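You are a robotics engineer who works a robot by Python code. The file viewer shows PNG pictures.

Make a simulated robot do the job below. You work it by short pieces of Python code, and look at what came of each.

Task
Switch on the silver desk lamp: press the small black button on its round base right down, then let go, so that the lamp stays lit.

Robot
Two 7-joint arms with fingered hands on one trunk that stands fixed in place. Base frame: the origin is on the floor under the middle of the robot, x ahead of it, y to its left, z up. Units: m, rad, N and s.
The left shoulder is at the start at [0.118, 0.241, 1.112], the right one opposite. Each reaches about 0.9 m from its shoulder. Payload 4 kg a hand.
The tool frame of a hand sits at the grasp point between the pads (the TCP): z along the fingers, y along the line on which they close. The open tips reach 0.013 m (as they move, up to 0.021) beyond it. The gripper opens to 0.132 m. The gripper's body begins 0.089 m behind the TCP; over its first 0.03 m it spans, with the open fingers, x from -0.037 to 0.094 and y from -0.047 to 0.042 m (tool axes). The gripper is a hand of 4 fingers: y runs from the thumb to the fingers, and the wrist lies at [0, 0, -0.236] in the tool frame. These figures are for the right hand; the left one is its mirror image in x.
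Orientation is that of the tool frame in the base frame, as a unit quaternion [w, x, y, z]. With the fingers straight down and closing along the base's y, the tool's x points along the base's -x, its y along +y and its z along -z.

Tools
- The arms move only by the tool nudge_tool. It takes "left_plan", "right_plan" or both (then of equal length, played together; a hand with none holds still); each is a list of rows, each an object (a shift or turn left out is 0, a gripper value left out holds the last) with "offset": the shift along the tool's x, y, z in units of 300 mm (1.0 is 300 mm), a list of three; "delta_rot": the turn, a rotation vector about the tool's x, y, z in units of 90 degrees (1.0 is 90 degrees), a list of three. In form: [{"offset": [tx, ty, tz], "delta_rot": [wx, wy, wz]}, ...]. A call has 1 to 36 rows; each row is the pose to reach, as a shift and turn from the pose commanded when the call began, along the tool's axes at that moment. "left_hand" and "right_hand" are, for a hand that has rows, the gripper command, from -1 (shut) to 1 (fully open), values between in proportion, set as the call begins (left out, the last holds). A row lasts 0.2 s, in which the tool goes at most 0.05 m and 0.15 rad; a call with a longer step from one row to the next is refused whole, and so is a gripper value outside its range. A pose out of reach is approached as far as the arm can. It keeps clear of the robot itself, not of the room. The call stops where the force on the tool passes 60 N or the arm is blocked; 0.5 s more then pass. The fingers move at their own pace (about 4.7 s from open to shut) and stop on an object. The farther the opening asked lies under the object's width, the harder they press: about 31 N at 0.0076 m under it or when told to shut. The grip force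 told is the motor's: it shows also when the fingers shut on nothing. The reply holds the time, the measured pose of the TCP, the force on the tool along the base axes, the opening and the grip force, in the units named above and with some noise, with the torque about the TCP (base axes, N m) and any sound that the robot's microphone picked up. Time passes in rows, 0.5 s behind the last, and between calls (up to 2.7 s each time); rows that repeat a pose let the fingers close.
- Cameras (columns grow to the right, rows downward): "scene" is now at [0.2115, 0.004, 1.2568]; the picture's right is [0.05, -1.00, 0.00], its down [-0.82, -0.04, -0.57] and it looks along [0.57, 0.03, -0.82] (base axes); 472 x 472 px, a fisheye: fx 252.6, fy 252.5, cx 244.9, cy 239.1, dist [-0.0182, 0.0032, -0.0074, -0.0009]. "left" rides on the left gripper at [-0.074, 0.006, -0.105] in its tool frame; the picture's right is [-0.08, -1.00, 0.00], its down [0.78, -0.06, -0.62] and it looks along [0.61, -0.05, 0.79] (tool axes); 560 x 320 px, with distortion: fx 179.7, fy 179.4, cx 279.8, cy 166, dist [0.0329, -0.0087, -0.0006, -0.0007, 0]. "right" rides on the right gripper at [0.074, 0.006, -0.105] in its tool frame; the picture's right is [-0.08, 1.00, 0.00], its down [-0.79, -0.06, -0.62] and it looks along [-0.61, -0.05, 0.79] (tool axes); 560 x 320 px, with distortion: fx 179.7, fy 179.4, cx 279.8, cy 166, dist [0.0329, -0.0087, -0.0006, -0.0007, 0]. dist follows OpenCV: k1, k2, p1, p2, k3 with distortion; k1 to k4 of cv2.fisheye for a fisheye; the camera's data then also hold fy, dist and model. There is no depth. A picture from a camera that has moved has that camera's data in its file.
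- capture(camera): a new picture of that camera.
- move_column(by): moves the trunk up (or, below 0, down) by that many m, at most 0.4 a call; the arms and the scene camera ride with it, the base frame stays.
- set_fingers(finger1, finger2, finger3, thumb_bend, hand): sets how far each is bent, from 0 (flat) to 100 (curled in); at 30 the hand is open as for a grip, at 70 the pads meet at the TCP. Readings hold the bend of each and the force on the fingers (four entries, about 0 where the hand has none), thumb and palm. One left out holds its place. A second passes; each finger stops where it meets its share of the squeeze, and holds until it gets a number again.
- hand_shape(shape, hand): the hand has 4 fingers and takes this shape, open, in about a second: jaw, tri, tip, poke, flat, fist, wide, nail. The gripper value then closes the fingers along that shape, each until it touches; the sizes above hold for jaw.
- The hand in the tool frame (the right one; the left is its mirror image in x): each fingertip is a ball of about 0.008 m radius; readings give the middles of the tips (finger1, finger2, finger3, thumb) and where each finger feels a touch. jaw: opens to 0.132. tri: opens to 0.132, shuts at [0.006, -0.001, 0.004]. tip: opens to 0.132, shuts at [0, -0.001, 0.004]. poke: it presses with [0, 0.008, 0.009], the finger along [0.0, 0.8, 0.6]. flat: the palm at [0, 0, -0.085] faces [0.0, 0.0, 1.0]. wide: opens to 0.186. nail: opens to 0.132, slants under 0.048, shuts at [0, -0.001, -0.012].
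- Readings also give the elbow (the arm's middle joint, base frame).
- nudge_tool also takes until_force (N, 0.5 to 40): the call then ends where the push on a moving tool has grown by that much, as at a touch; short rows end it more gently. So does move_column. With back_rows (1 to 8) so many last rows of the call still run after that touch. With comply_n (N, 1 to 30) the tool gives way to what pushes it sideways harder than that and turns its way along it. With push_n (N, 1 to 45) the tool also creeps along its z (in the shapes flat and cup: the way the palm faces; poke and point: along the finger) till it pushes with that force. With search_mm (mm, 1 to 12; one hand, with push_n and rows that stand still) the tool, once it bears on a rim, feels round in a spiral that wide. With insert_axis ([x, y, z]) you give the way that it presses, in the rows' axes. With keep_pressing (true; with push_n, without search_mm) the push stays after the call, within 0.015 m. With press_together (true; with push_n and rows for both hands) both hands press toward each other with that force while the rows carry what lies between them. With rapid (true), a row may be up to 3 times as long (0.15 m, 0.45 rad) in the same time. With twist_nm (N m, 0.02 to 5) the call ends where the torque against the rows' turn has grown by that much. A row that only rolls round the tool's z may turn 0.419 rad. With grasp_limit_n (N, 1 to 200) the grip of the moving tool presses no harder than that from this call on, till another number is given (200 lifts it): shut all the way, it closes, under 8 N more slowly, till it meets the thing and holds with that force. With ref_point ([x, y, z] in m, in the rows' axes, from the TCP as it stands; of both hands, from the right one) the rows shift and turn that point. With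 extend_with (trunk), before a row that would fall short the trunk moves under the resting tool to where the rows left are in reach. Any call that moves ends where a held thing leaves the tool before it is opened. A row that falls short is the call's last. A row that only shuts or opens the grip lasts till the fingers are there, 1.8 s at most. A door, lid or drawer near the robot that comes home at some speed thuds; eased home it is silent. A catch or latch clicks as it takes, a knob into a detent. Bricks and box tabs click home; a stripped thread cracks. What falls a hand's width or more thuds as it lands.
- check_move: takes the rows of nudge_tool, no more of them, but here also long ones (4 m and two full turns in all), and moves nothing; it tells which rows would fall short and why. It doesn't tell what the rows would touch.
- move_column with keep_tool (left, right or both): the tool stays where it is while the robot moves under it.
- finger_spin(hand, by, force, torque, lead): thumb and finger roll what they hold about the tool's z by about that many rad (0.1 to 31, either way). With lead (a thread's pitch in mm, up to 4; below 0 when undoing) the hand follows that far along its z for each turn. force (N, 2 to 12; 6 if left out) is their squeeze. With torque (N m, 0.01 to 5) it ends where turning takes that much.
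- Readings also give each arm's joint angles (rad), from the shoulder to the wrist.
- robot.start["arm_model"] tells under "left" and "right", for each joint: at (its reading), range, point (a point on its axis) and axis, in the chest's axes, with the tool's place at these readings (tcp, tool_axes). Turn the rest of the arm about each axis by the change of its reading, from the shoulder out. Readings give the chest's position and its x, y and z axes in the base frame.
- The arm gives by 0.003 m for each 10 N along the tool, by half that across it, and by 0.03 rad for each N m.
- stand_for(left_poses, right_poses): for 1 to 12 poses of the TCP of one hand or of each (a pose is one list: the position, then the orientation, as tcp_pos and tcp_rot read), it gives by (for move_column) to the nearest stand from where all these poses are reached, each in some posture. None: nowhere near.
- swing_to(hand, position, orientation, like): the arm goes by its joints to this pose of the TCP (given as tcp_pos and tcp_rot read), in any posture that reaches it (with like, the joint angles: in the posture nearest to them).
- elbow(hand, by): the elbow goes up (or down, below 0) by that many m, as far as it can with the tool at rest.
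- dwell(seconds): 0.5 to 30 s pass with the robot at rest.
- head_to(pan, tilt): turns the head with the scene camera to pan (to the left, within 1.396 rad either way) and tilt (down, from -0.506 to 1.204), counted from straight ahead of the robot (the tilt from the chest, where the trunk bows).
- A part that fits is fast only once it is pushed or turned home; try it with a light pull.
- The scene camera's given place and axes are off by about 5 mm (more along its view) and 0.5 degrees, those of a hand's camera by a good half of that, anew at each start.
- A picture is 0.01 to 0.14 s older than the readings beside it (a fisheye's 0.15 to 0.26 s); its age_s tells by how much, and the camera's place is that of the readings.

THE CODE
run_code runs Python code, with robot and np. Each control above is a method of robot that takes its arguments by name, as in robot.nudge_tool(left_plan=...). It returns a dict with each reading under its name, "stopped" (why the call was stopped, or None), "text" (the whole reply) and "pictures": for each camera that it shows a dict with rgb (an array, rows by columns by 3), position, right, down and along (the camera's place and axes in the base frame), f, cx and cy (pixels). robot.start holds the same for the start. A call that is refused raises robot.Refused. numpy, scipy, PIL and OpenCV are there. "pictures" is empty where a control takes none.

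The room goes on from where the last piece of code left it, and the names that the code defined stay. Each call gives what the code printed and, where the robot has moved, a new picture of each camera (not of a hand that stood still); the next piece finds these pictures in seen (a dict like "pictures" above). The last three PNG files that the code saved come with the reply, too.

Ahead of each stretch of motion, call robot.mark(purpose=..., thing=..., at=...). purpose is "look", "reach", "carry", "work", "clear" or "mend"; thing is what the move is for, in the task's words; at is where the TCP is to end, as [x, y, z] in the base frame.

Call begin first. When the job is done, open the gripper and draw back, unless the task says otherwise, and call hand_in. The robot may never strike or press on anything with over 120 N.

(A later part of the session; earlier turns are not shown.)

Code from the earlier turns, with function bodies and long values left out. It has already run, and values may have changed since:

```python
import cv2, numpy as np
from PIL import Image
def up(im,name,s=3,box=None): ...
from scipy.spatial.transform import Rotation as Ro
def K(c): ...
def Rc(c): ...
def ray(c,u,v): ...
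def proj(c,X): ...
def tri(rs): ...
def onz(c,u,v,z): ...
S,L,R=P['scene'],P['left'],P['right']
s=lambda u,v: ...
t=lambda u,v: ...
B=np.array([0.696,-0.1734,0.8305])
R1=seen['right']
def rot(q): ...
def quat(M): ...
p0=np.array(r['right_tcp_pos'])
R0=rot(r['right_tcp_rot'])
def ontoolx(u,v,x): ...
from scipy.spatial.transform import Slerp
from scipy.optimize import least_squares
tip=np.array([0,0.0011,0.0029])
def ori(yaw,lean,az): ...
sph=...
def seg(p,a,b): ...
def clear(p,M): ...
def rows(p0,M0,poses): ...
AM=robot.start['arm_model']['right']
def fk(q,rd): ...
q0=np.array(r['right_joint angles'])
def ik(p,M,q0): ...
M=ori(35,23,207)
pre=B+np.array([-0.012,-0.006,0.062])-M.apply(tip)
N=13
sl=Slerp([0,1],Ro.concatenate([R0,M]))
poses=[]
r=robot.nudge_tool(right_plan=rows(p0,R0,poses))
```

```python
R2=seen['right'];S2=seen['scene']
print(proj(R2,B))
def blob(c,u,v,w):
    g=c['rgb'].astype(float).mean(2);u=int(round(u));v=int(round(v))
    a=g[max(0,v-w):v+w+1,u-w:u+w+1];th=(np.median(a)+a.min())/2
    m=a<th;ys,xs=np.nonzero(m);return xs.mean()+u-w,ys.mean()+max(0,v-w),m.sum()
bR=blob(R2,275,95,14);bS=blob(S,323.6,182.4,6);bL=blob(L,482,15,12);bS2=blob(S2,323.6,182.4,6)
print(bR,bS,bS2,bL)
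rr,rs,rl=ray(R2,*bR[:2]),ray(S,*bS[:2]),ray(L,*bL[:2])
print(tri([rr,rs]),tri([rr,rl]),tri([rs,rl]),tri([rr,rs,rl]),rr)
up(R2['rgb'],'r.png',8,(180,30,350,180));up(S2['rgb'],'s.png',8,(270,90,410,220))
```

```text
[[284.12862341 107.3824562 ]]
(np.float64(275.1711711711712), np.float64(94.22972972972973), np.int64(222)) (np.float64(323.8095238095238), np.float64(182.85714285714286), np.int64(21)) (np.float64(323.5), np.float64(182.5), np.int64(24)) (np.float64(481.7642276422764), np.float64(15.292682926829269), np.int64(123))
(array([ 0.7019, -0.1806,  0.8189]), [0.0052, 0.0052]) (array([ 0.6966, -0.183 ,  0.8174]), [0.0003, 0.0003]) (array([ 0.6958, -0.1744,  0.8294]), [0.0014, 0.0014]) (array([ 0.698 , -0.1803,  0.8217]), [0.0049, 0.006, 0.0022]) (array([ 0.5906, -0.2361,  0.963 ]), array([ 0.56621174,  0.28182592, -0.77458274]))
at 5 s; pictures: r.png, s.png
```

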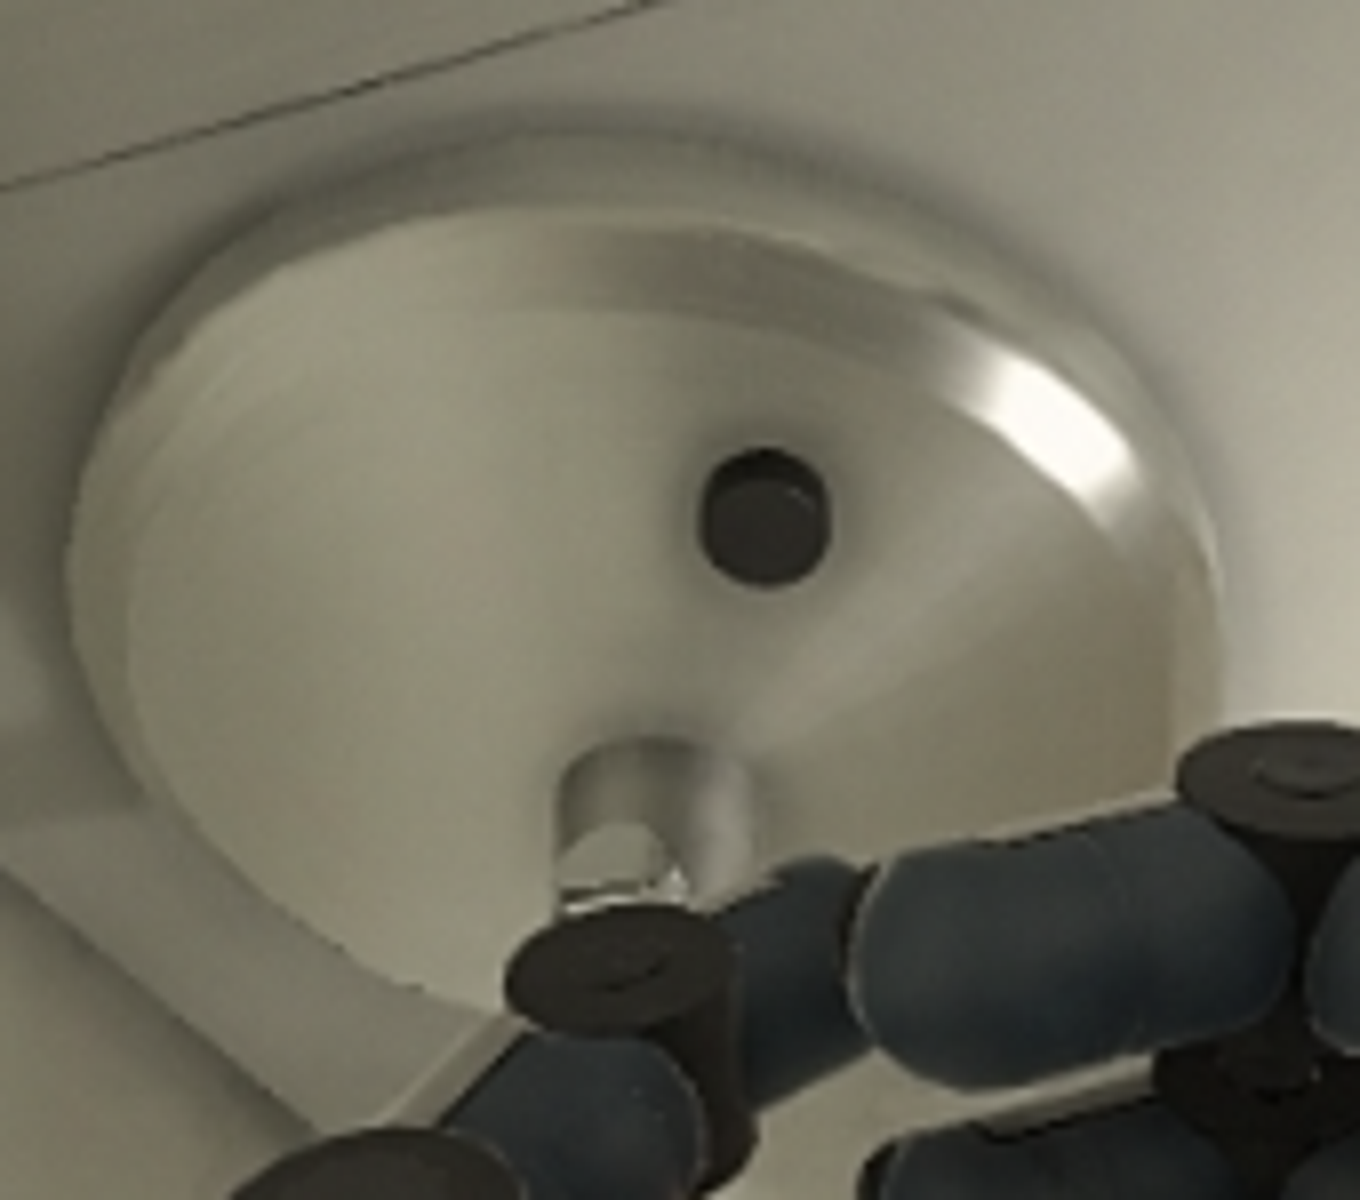

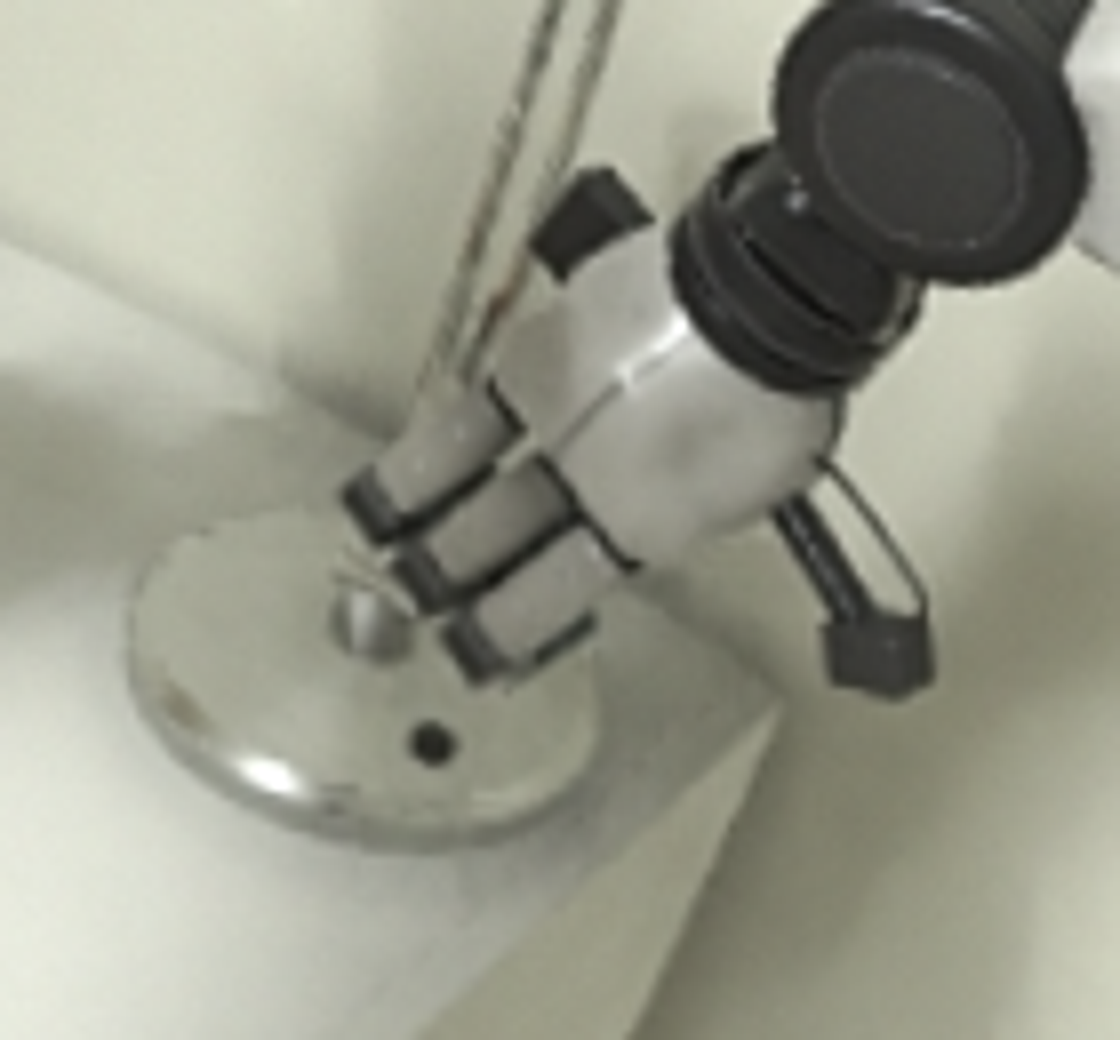

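```python
def overlay(c,rd,name,box,sc,side='right'):
    im=np.array(Image.fromarray(c['rgb']).crop(box).resize(((box[2]-box[0])*sc,(box[3]-box[1])*sc),Image.BICUBIC))
    im=(255*(im/255.)**0.6).astype(np.uint8)
    p=np.array(rd[side+'_tcp_pos']);Mr=rot(rd[side+'_tcp_rot'])
    for f in rd[side+'_fingertips']:
        X=p+Mr.apply(f);d=X-c['position'];d/=np.linalg.norm(d);a=np.cross(d,[0,0,1]);a/=np.linalg.norm(a);b=np.cross(d,a)
        uv=proj(c,[X+.008*(a*np.cos(k)+b*np.sin(k)) for k in np.linspace(0,6.283,40)])
        cv2.polylines(im,[((uv-box[:2]+.5)*sc).astype(np.int32)],True,(255,0,0),1)
    Image.fromarray(im).save(name)
overlay(R,robot.start,'a.png',(140,80,460,240),5)
overlay(R2,r,'b.png',(220,80,380,240),8)
overlay(L,robot.start,'c.png',(100,80,440,240),5,'left')
```

```text
at 5 s; pictures: a.png, b.png, c.png
```

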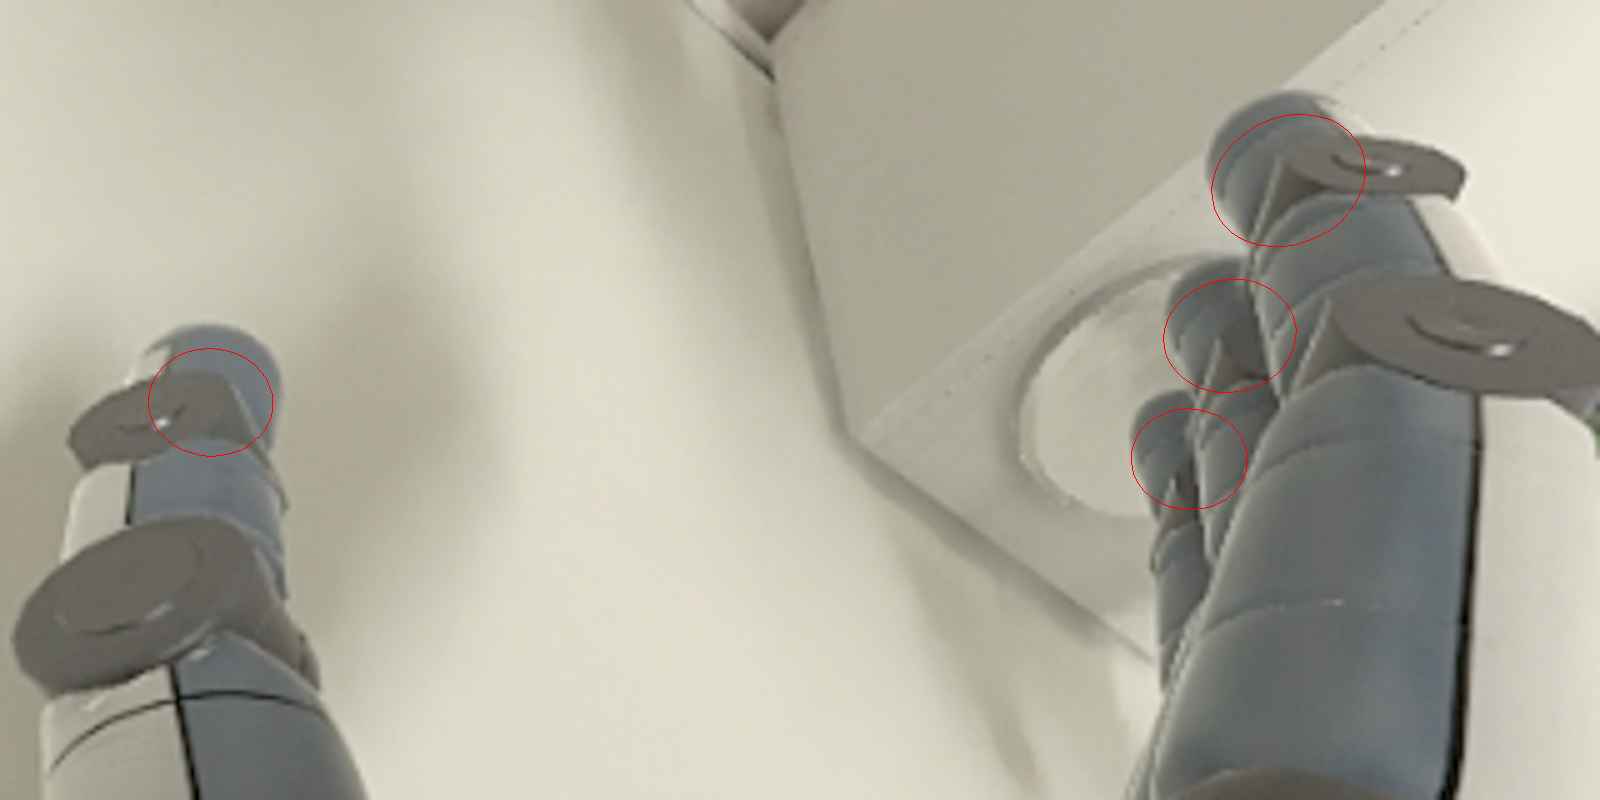

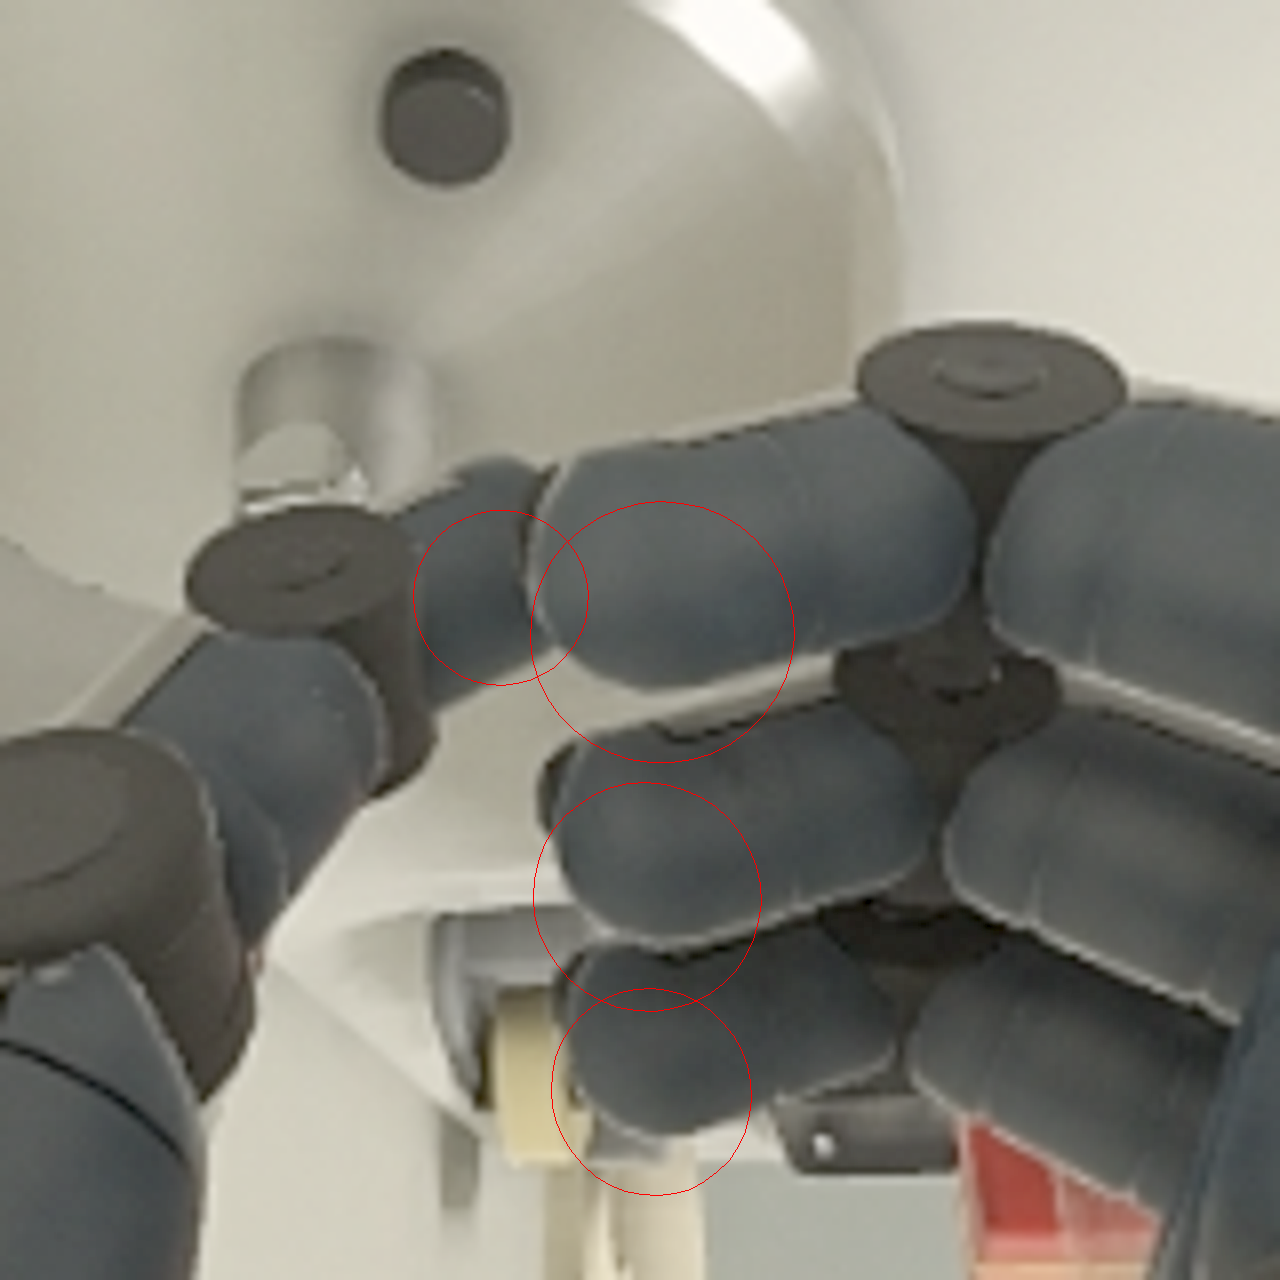

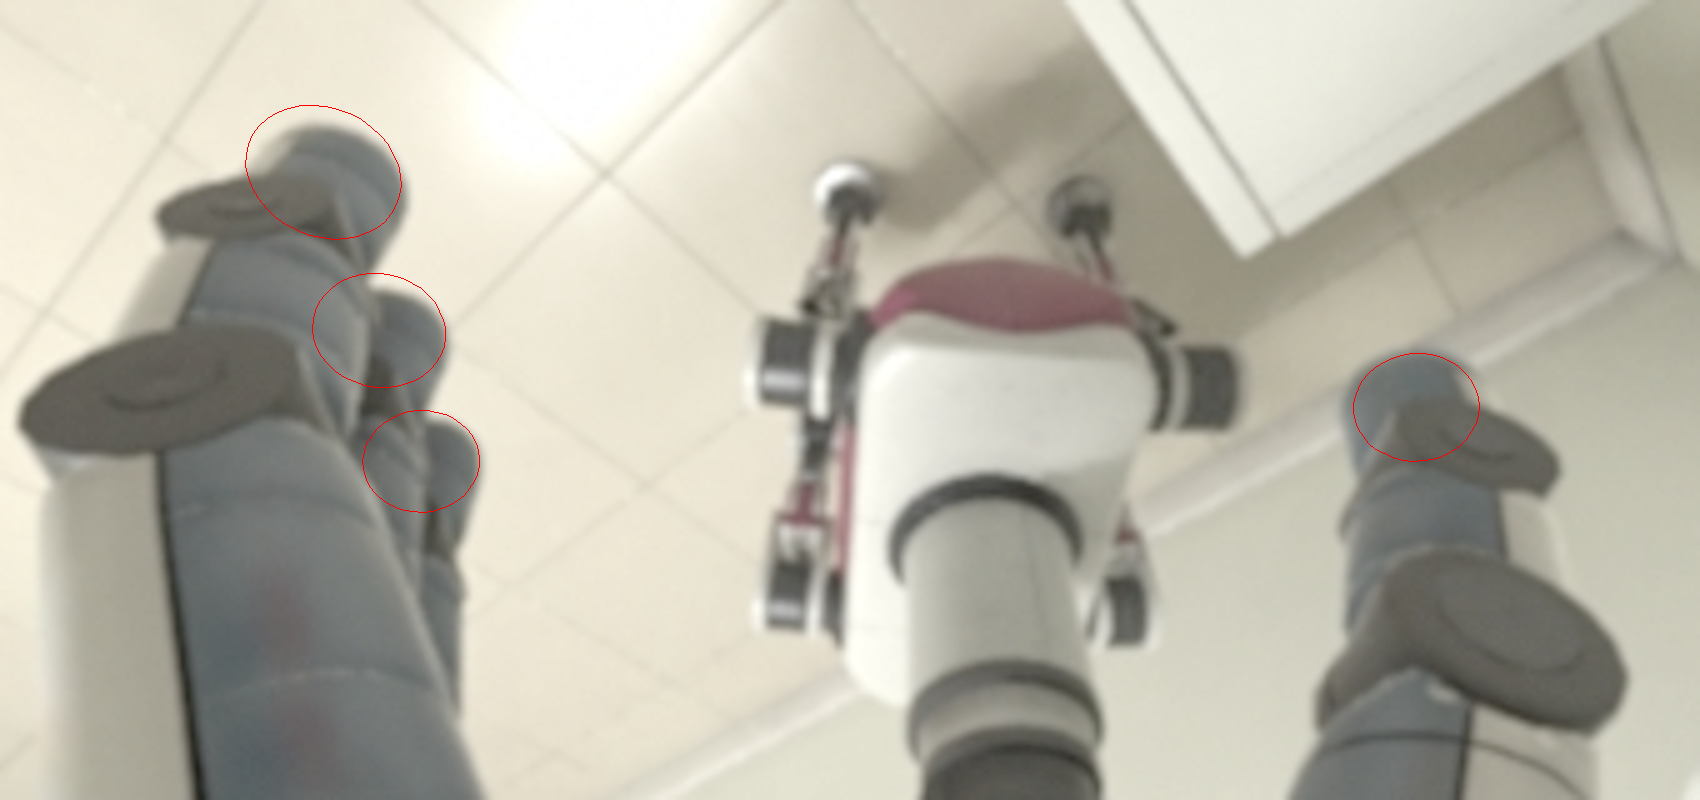

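```python
def cor(c):
    c=dict(c);c['position']=np.array(c['position'])+0.0038*np.array(c['down']);return c
rr=ray(cor(R2),275.25,95.8)
print(tri([rr,rs]),tri([rr,rl]),tri([rr,rr,rr,rr,rr,rr,rs,rl]))
for z in (.816,.82,.824,.828): print(onz(cor(R2),275.25,95.8,z))
print('corner back',tri([ray(cor(R2),84,57),ray(cor(R),*t(932,500))]),tri([ray(cor(R2),84,57),ray(S,*s(888,881))]))
```

```text
(array([ 0.7033, -0.1796,  0.8207]), [0.0027, 0.0027]) (array([ 0.6976, -0.1809,  0.8214]), [0.0019, 0.0019]) (array([ 0.6994, -0.1809,  0.8219]), [0.0007, 0.0007, 0.0007, 0.0007, 0.0007, 0.0007, 0.0052, 0.0037])
[ 0.7036 -0.1794  0.816 ]
[ 0.7007 -0.1809  0.82  ]
[ 0.6977 -0.1824  0.824 ]
[ 0.6947 -0.1839  0.828 ]
corner back (array([ 0.7693, -0.3437,  0.7991]), [0.0024, 0.0024]) (array([ 0.7201, -0.3072,  0.8499]), [0.0044, 0.0044])
at 5 s; pictures: none, as the robot has not moved
```

```python
B=np.array([0.6997,-0.1812,0.8215]);tip=np.array([0.0002,0.0009,0.004])
def st(r): return np.array(r['right_tcp_pos']),rot(r['right_tcp_rot'])
p1,M1=st(r);r2=r
g=B+[0,0,.024]-M1.apply(tip)
robot.mark(purpose='reach',thing='small black button on the lamp base',at=g.tolist())
r=robot.nudge_tool(right_plan=rows(p1,M1,[(p1+(g-p1)*np.array([a,a,k]),M1) for a,k in((.3,.2),(.7,.55),(.95,.85),(1,1))]))
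print(r['text'][r['text'].find('right_tcp_pos'):],g)
```

```text
right_tcp_pos: [0.6973, -0.1824, 0.8495]
right_tcp_rot: [0.195, -0.296, 0.935, 0.033]
right_contact_force: [-0.6, 0.1, -0.2]
right_ft_torque: [0.04, -0.05, -0.02]
right_opening: 0.0003
right_grip_force: 0.0
right_shape: poke
right_bend: [81.0, 80.0, 81.0, 34.0]
right_finger forces: [0.0, 0.0, 0.0, 0.1, 0.1, 0.0]
right_fingertips: [[0.0227, 0.0118, -0.0332], [0.0001, 0.0107, -0.0336], [-0.0227, 0.0109, -0.0333], [0.0004, 0.0008, 0.0042]]
right_joint angles: [2.149, 0.641, 0.977, 1.618, 1.616, 0.805, 1.925]
right_elbow: [0.3977, -0.4253, 1.1824]
right joints allow a turn about the tool's z of: [1.047, -4.887]
trunk travel left (down, up): [-0.128, 0.223]
chest position: [0.0999, 0.0001, 1.1166]
chest axes: [[0.9639, 0.0, -0.2662], [0.0, 1.0, -0.0001], [0.2662, 0.0001, 0.9639]]
head pan, tilt: [0.052, 0.963] [ 0.69898436 -0.18253076  0.84931666]
at 6 s; pictures: scene, right
```

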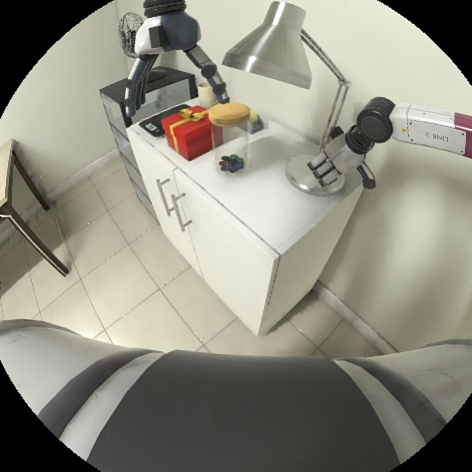

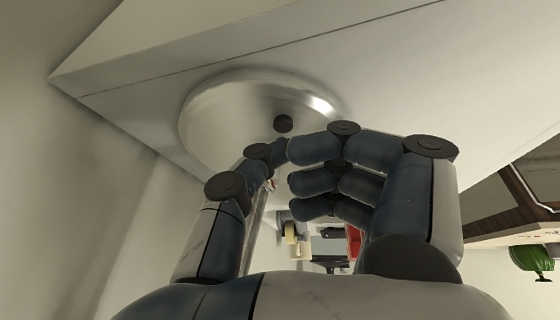

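```python
R3=seen['right'];overlay(cor(R3),r,'b.png',(240,90,340,180),12)
print(proj(cor(R3),B))
b3=blob(R3,283,122,12);print(b3)
print(tri([ray(cor(R3),*b3[:2]),ray(cor(R2),*bR[:2])]))
p2,M2=st(r);print(p2+M2.apply(tip))
```

```text
[[283.1162338  126.02594223]]
(np.float64(282.04615384615386), np.float64(123.19615384615385), np.int64(260))
(array([ 0.7017, -0.1808,  0.8167]), [0.0002, 0.0002])
[ 0.69802008 -0.18105962  0.84568754]
at 6 s; pictures: b.png
```

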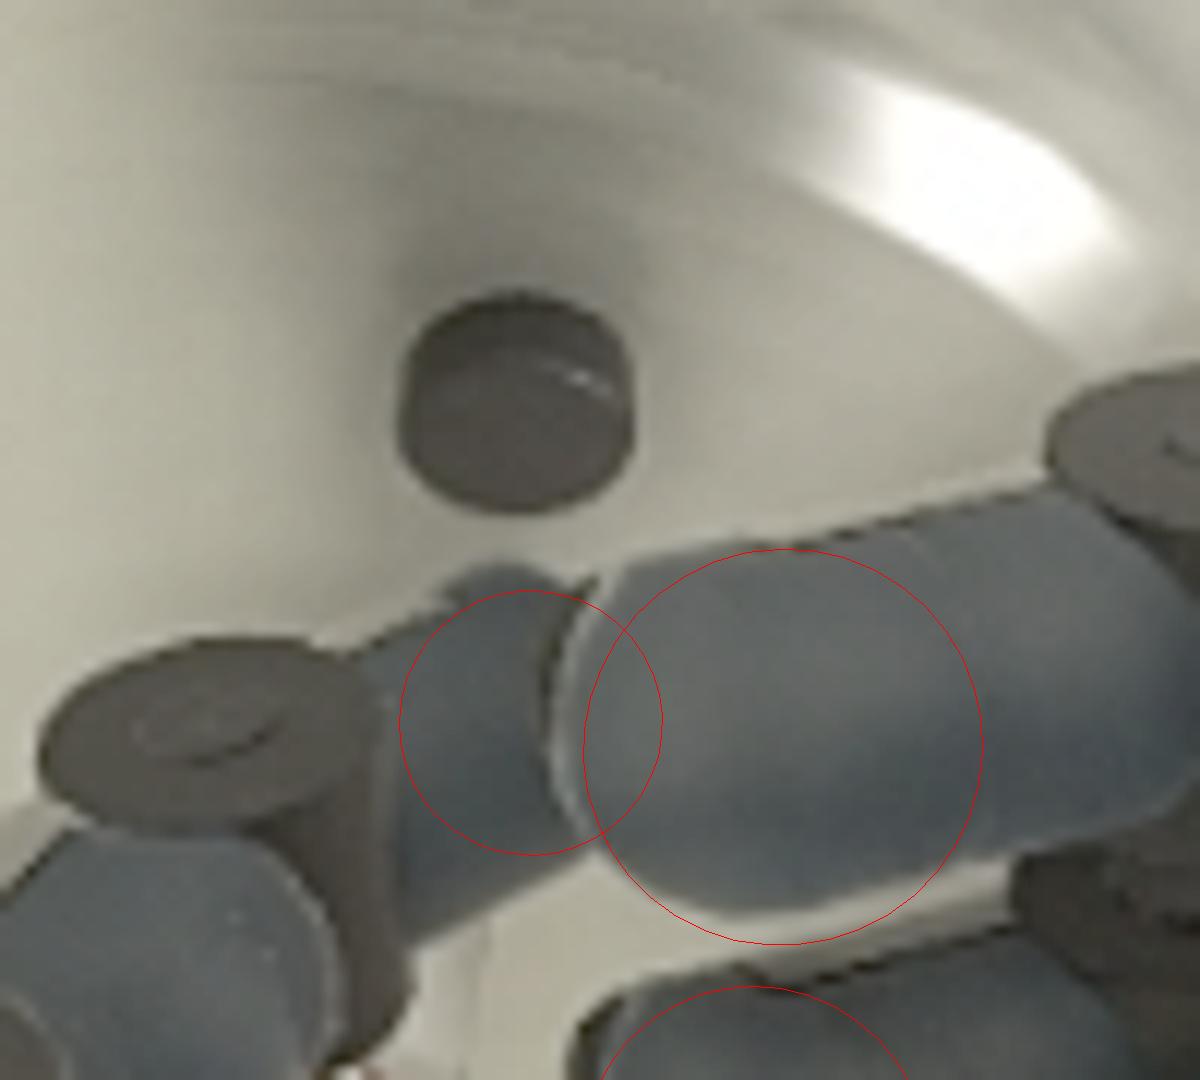

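```python
B=np.array([0.7015,-0.1808,0.819])
d=B-(p2+M2.apply(tip));d[2]=0
zs=[.005,.010,.014,.0165,.0185,.020,.0215,.023,.0245,.026,.0275,.029,.0305,.032]
robot.mark(purpose='work',thing='small black button on the lamp base',at=(p2+d-[0,0,.023]).tolist())
r=robot.nudge_tool(right_plan=rows(p2,M2,[(p2+d*min(1,z/.01)-[0,0,z],M2) for z in zs]),until_force=8)
print(r['stopped'],r['text'])
p3,M3=st(r);print(p3+M3.apply(r['right_fingertips'][3]))
```

```text
stopped in row 5 (right hand): the force on the tool changed by as much as was asked; the commanded pose now lies on the row's line, as far along as the tool got t: 7.4
left_tcp_pos: [0.5904, 0.129, 1.0905]
left_tcp_rot: [0.0, 0.001, 1.0, 0.0]
left_contact_force: [-0.3, -1.0, -0.2]
left_ft_torque: [0.04, -0.01, 0.0]
left_opening: 0.1319
left_grip_force: 0.0
left_shape: jaw
left_bend: [30.0, 30.0, 30.0, 30.0]
left_finger forces: [0.0, 0.0, 0.0, 0.0, 0.1, 0.0]
left_fingertips: [[-0.0236, 0.0741, 0.005], [-0.0003, 0.0741, 0.0055], [0.0235, 0.074, 0.0051], [-0.0001, -0.0762, 0.0039]]
left_joint angles: [2.948, -0.023, 0.307, 1.468, -0.124, -1.225, 1.899]
left_elbow: [0.2965, 0.2233, 1.4039]
right_tcp_pos: [0.7012, -0.1828, 0.8388]
right_tcp_rot: [0.198, -0.295, 0.934, 0.031]
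right_contact_force: [0.7, -0.2, 1.6]
right_ft_torque: [0.01, -0.01, 0.05]
right_opening: 0.0003
right_grip_force: 0.0
right_shape: poke
right_bend: [81.0, 80.0, 81.0, 35.0]
right_finger forces: [0.0, 0.0, 0.1, 0.1, 1.8, 0.1]
right_fingertips: [[0.0227, 0.0118, -0.0332], [0.0001, 0.0107, -0.0336], [-0.0227, 0.0109, -0.0333], [-0.0006, 0.0, 0.0034]]
right_touch: [-, -, -, [0.007, 0.0034, 0.0146]]
right_joint angles: [2.129, 0.632, 0.972, 1.6, 1.602, 0.784, 1.927]
right_elbow: [0.4003, -0.4249, 1.1783]
right joints allow a turn about the tool's z of: [1.047, -4.887]
trunk travel left (down, up): [-0.128, 0.223]
chest position: [0.0997, 0.0001, 1.1165]
chest axes: [[0.9639, 0.0, -0.2662], [0.0, 1.0, -0.0001], [0.2662, 0.0001, 0.9639]]
head pan, tilt: [0.052, 0.963]
heard: click
stopped in row 5 (right hand): the force on the tool changed by as much as was asked; the commanded pose now lies on the row's line, as far along as the tool got
[ 0.70284435 -0.18188224  0.83590624]
at 7 s; pictures: scene, right
```

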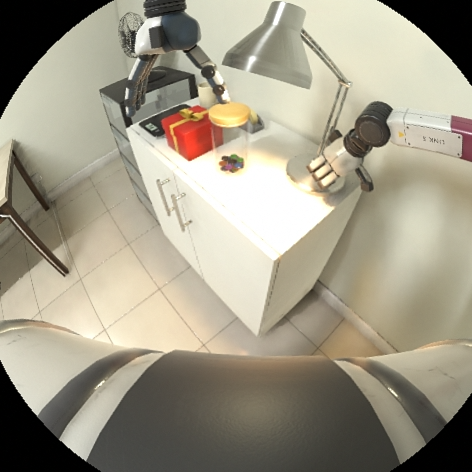

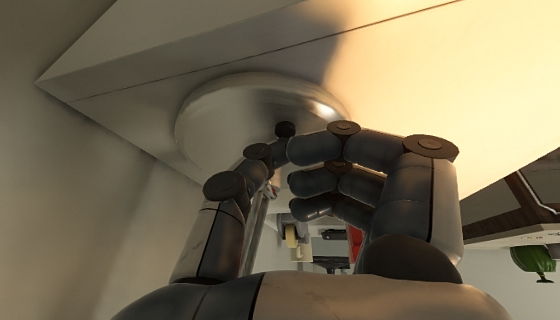

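```python
offs=[(0,0,.008),(-.003,-.002,.025),(-.016,-.01,.05),(-.042,-.026,.078),(-.074,-.046,.10),(-.103,-.063,.116),(-.122,-.075,.126),(-.13,-.08,.13)]
robot.mark(purpose='clear',thing='small black button on the lamp base',at=(p3+offs[-1]).tolist())
print([min(clear(p3+o,M3).values()) for o in offs])
r=robot.nudge_tool(right_plan=rows(p3,M3,[(p3+o,M3) for o in offs]))
print(r['stopped'],'heard' in r['text'],r['right_tcp_pos'],r['right_contact_force'])
if r['stopped'] is None:
    r=robot.hand_shape(shape='jaw',hand='right');print(r['text'][r['text'].find('right_tcp_pos'):])
```

```text
[0.017, 0.034, 0.054, 0.085, 0.123, 0.139, 0.15, 0.154]
None False [0.5718, -0.2616, 0.9681] [0.1, -0.6, -0.5]
right_tcp_pos: [0.5722, -0.2614, 0.9677]
right_tcp_rot: [0.196, -0.294, 0.935, 0.032]
right_contact_force: [0.2, 0.1, -0.5]
right_ft_torque: [0.01, 0.01, -0.02]
right_opening: 0.1317
right_grip_force: 0.2
right_shape: jaw
right_bend: [31.0, 31.0, 31.0, 30.0]
right_finger forces: [0.0, 0.0, 0.0, 0.0, 0.1, 0.0]
right_fingertips: [[0.0232, 0.0722, 0.0063], [0.0002, 0.0734, 0.0063], [-0.0233, 0.0722, 0.0063], [0.0001, -0.0715, 0.0056]]
right_joint angles: [2.545, 1.077, 0.956, 2.094, 1.672, 1.08, 1.916]
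right_elbow: [0.2718, -0.532, 1.2179]
trunk travel left (down, up): [-0.128, 0.223]
chest position: [0.0999, 0.0, 1.1165]
chest axes: [[0.9639, 0.0, -0.2663], [0.0, 1.0, 0.0], [0.2663, 0.0, 0.9639]]
head pan, tilt: [0.052, 0.963]
at 10 s; pictures: scene, right
```

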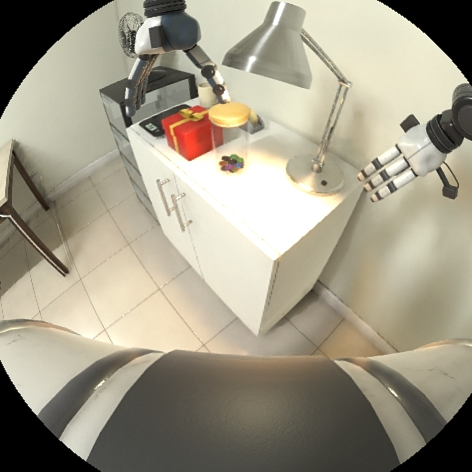

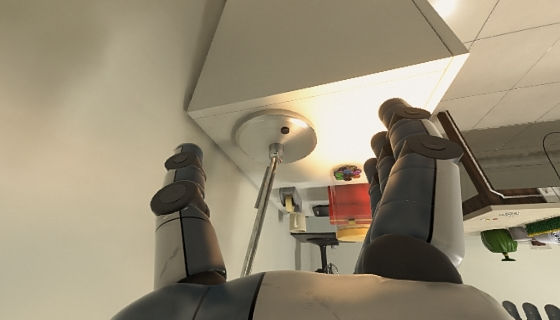

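Request:
hand_in()

```text
Handed in.
```

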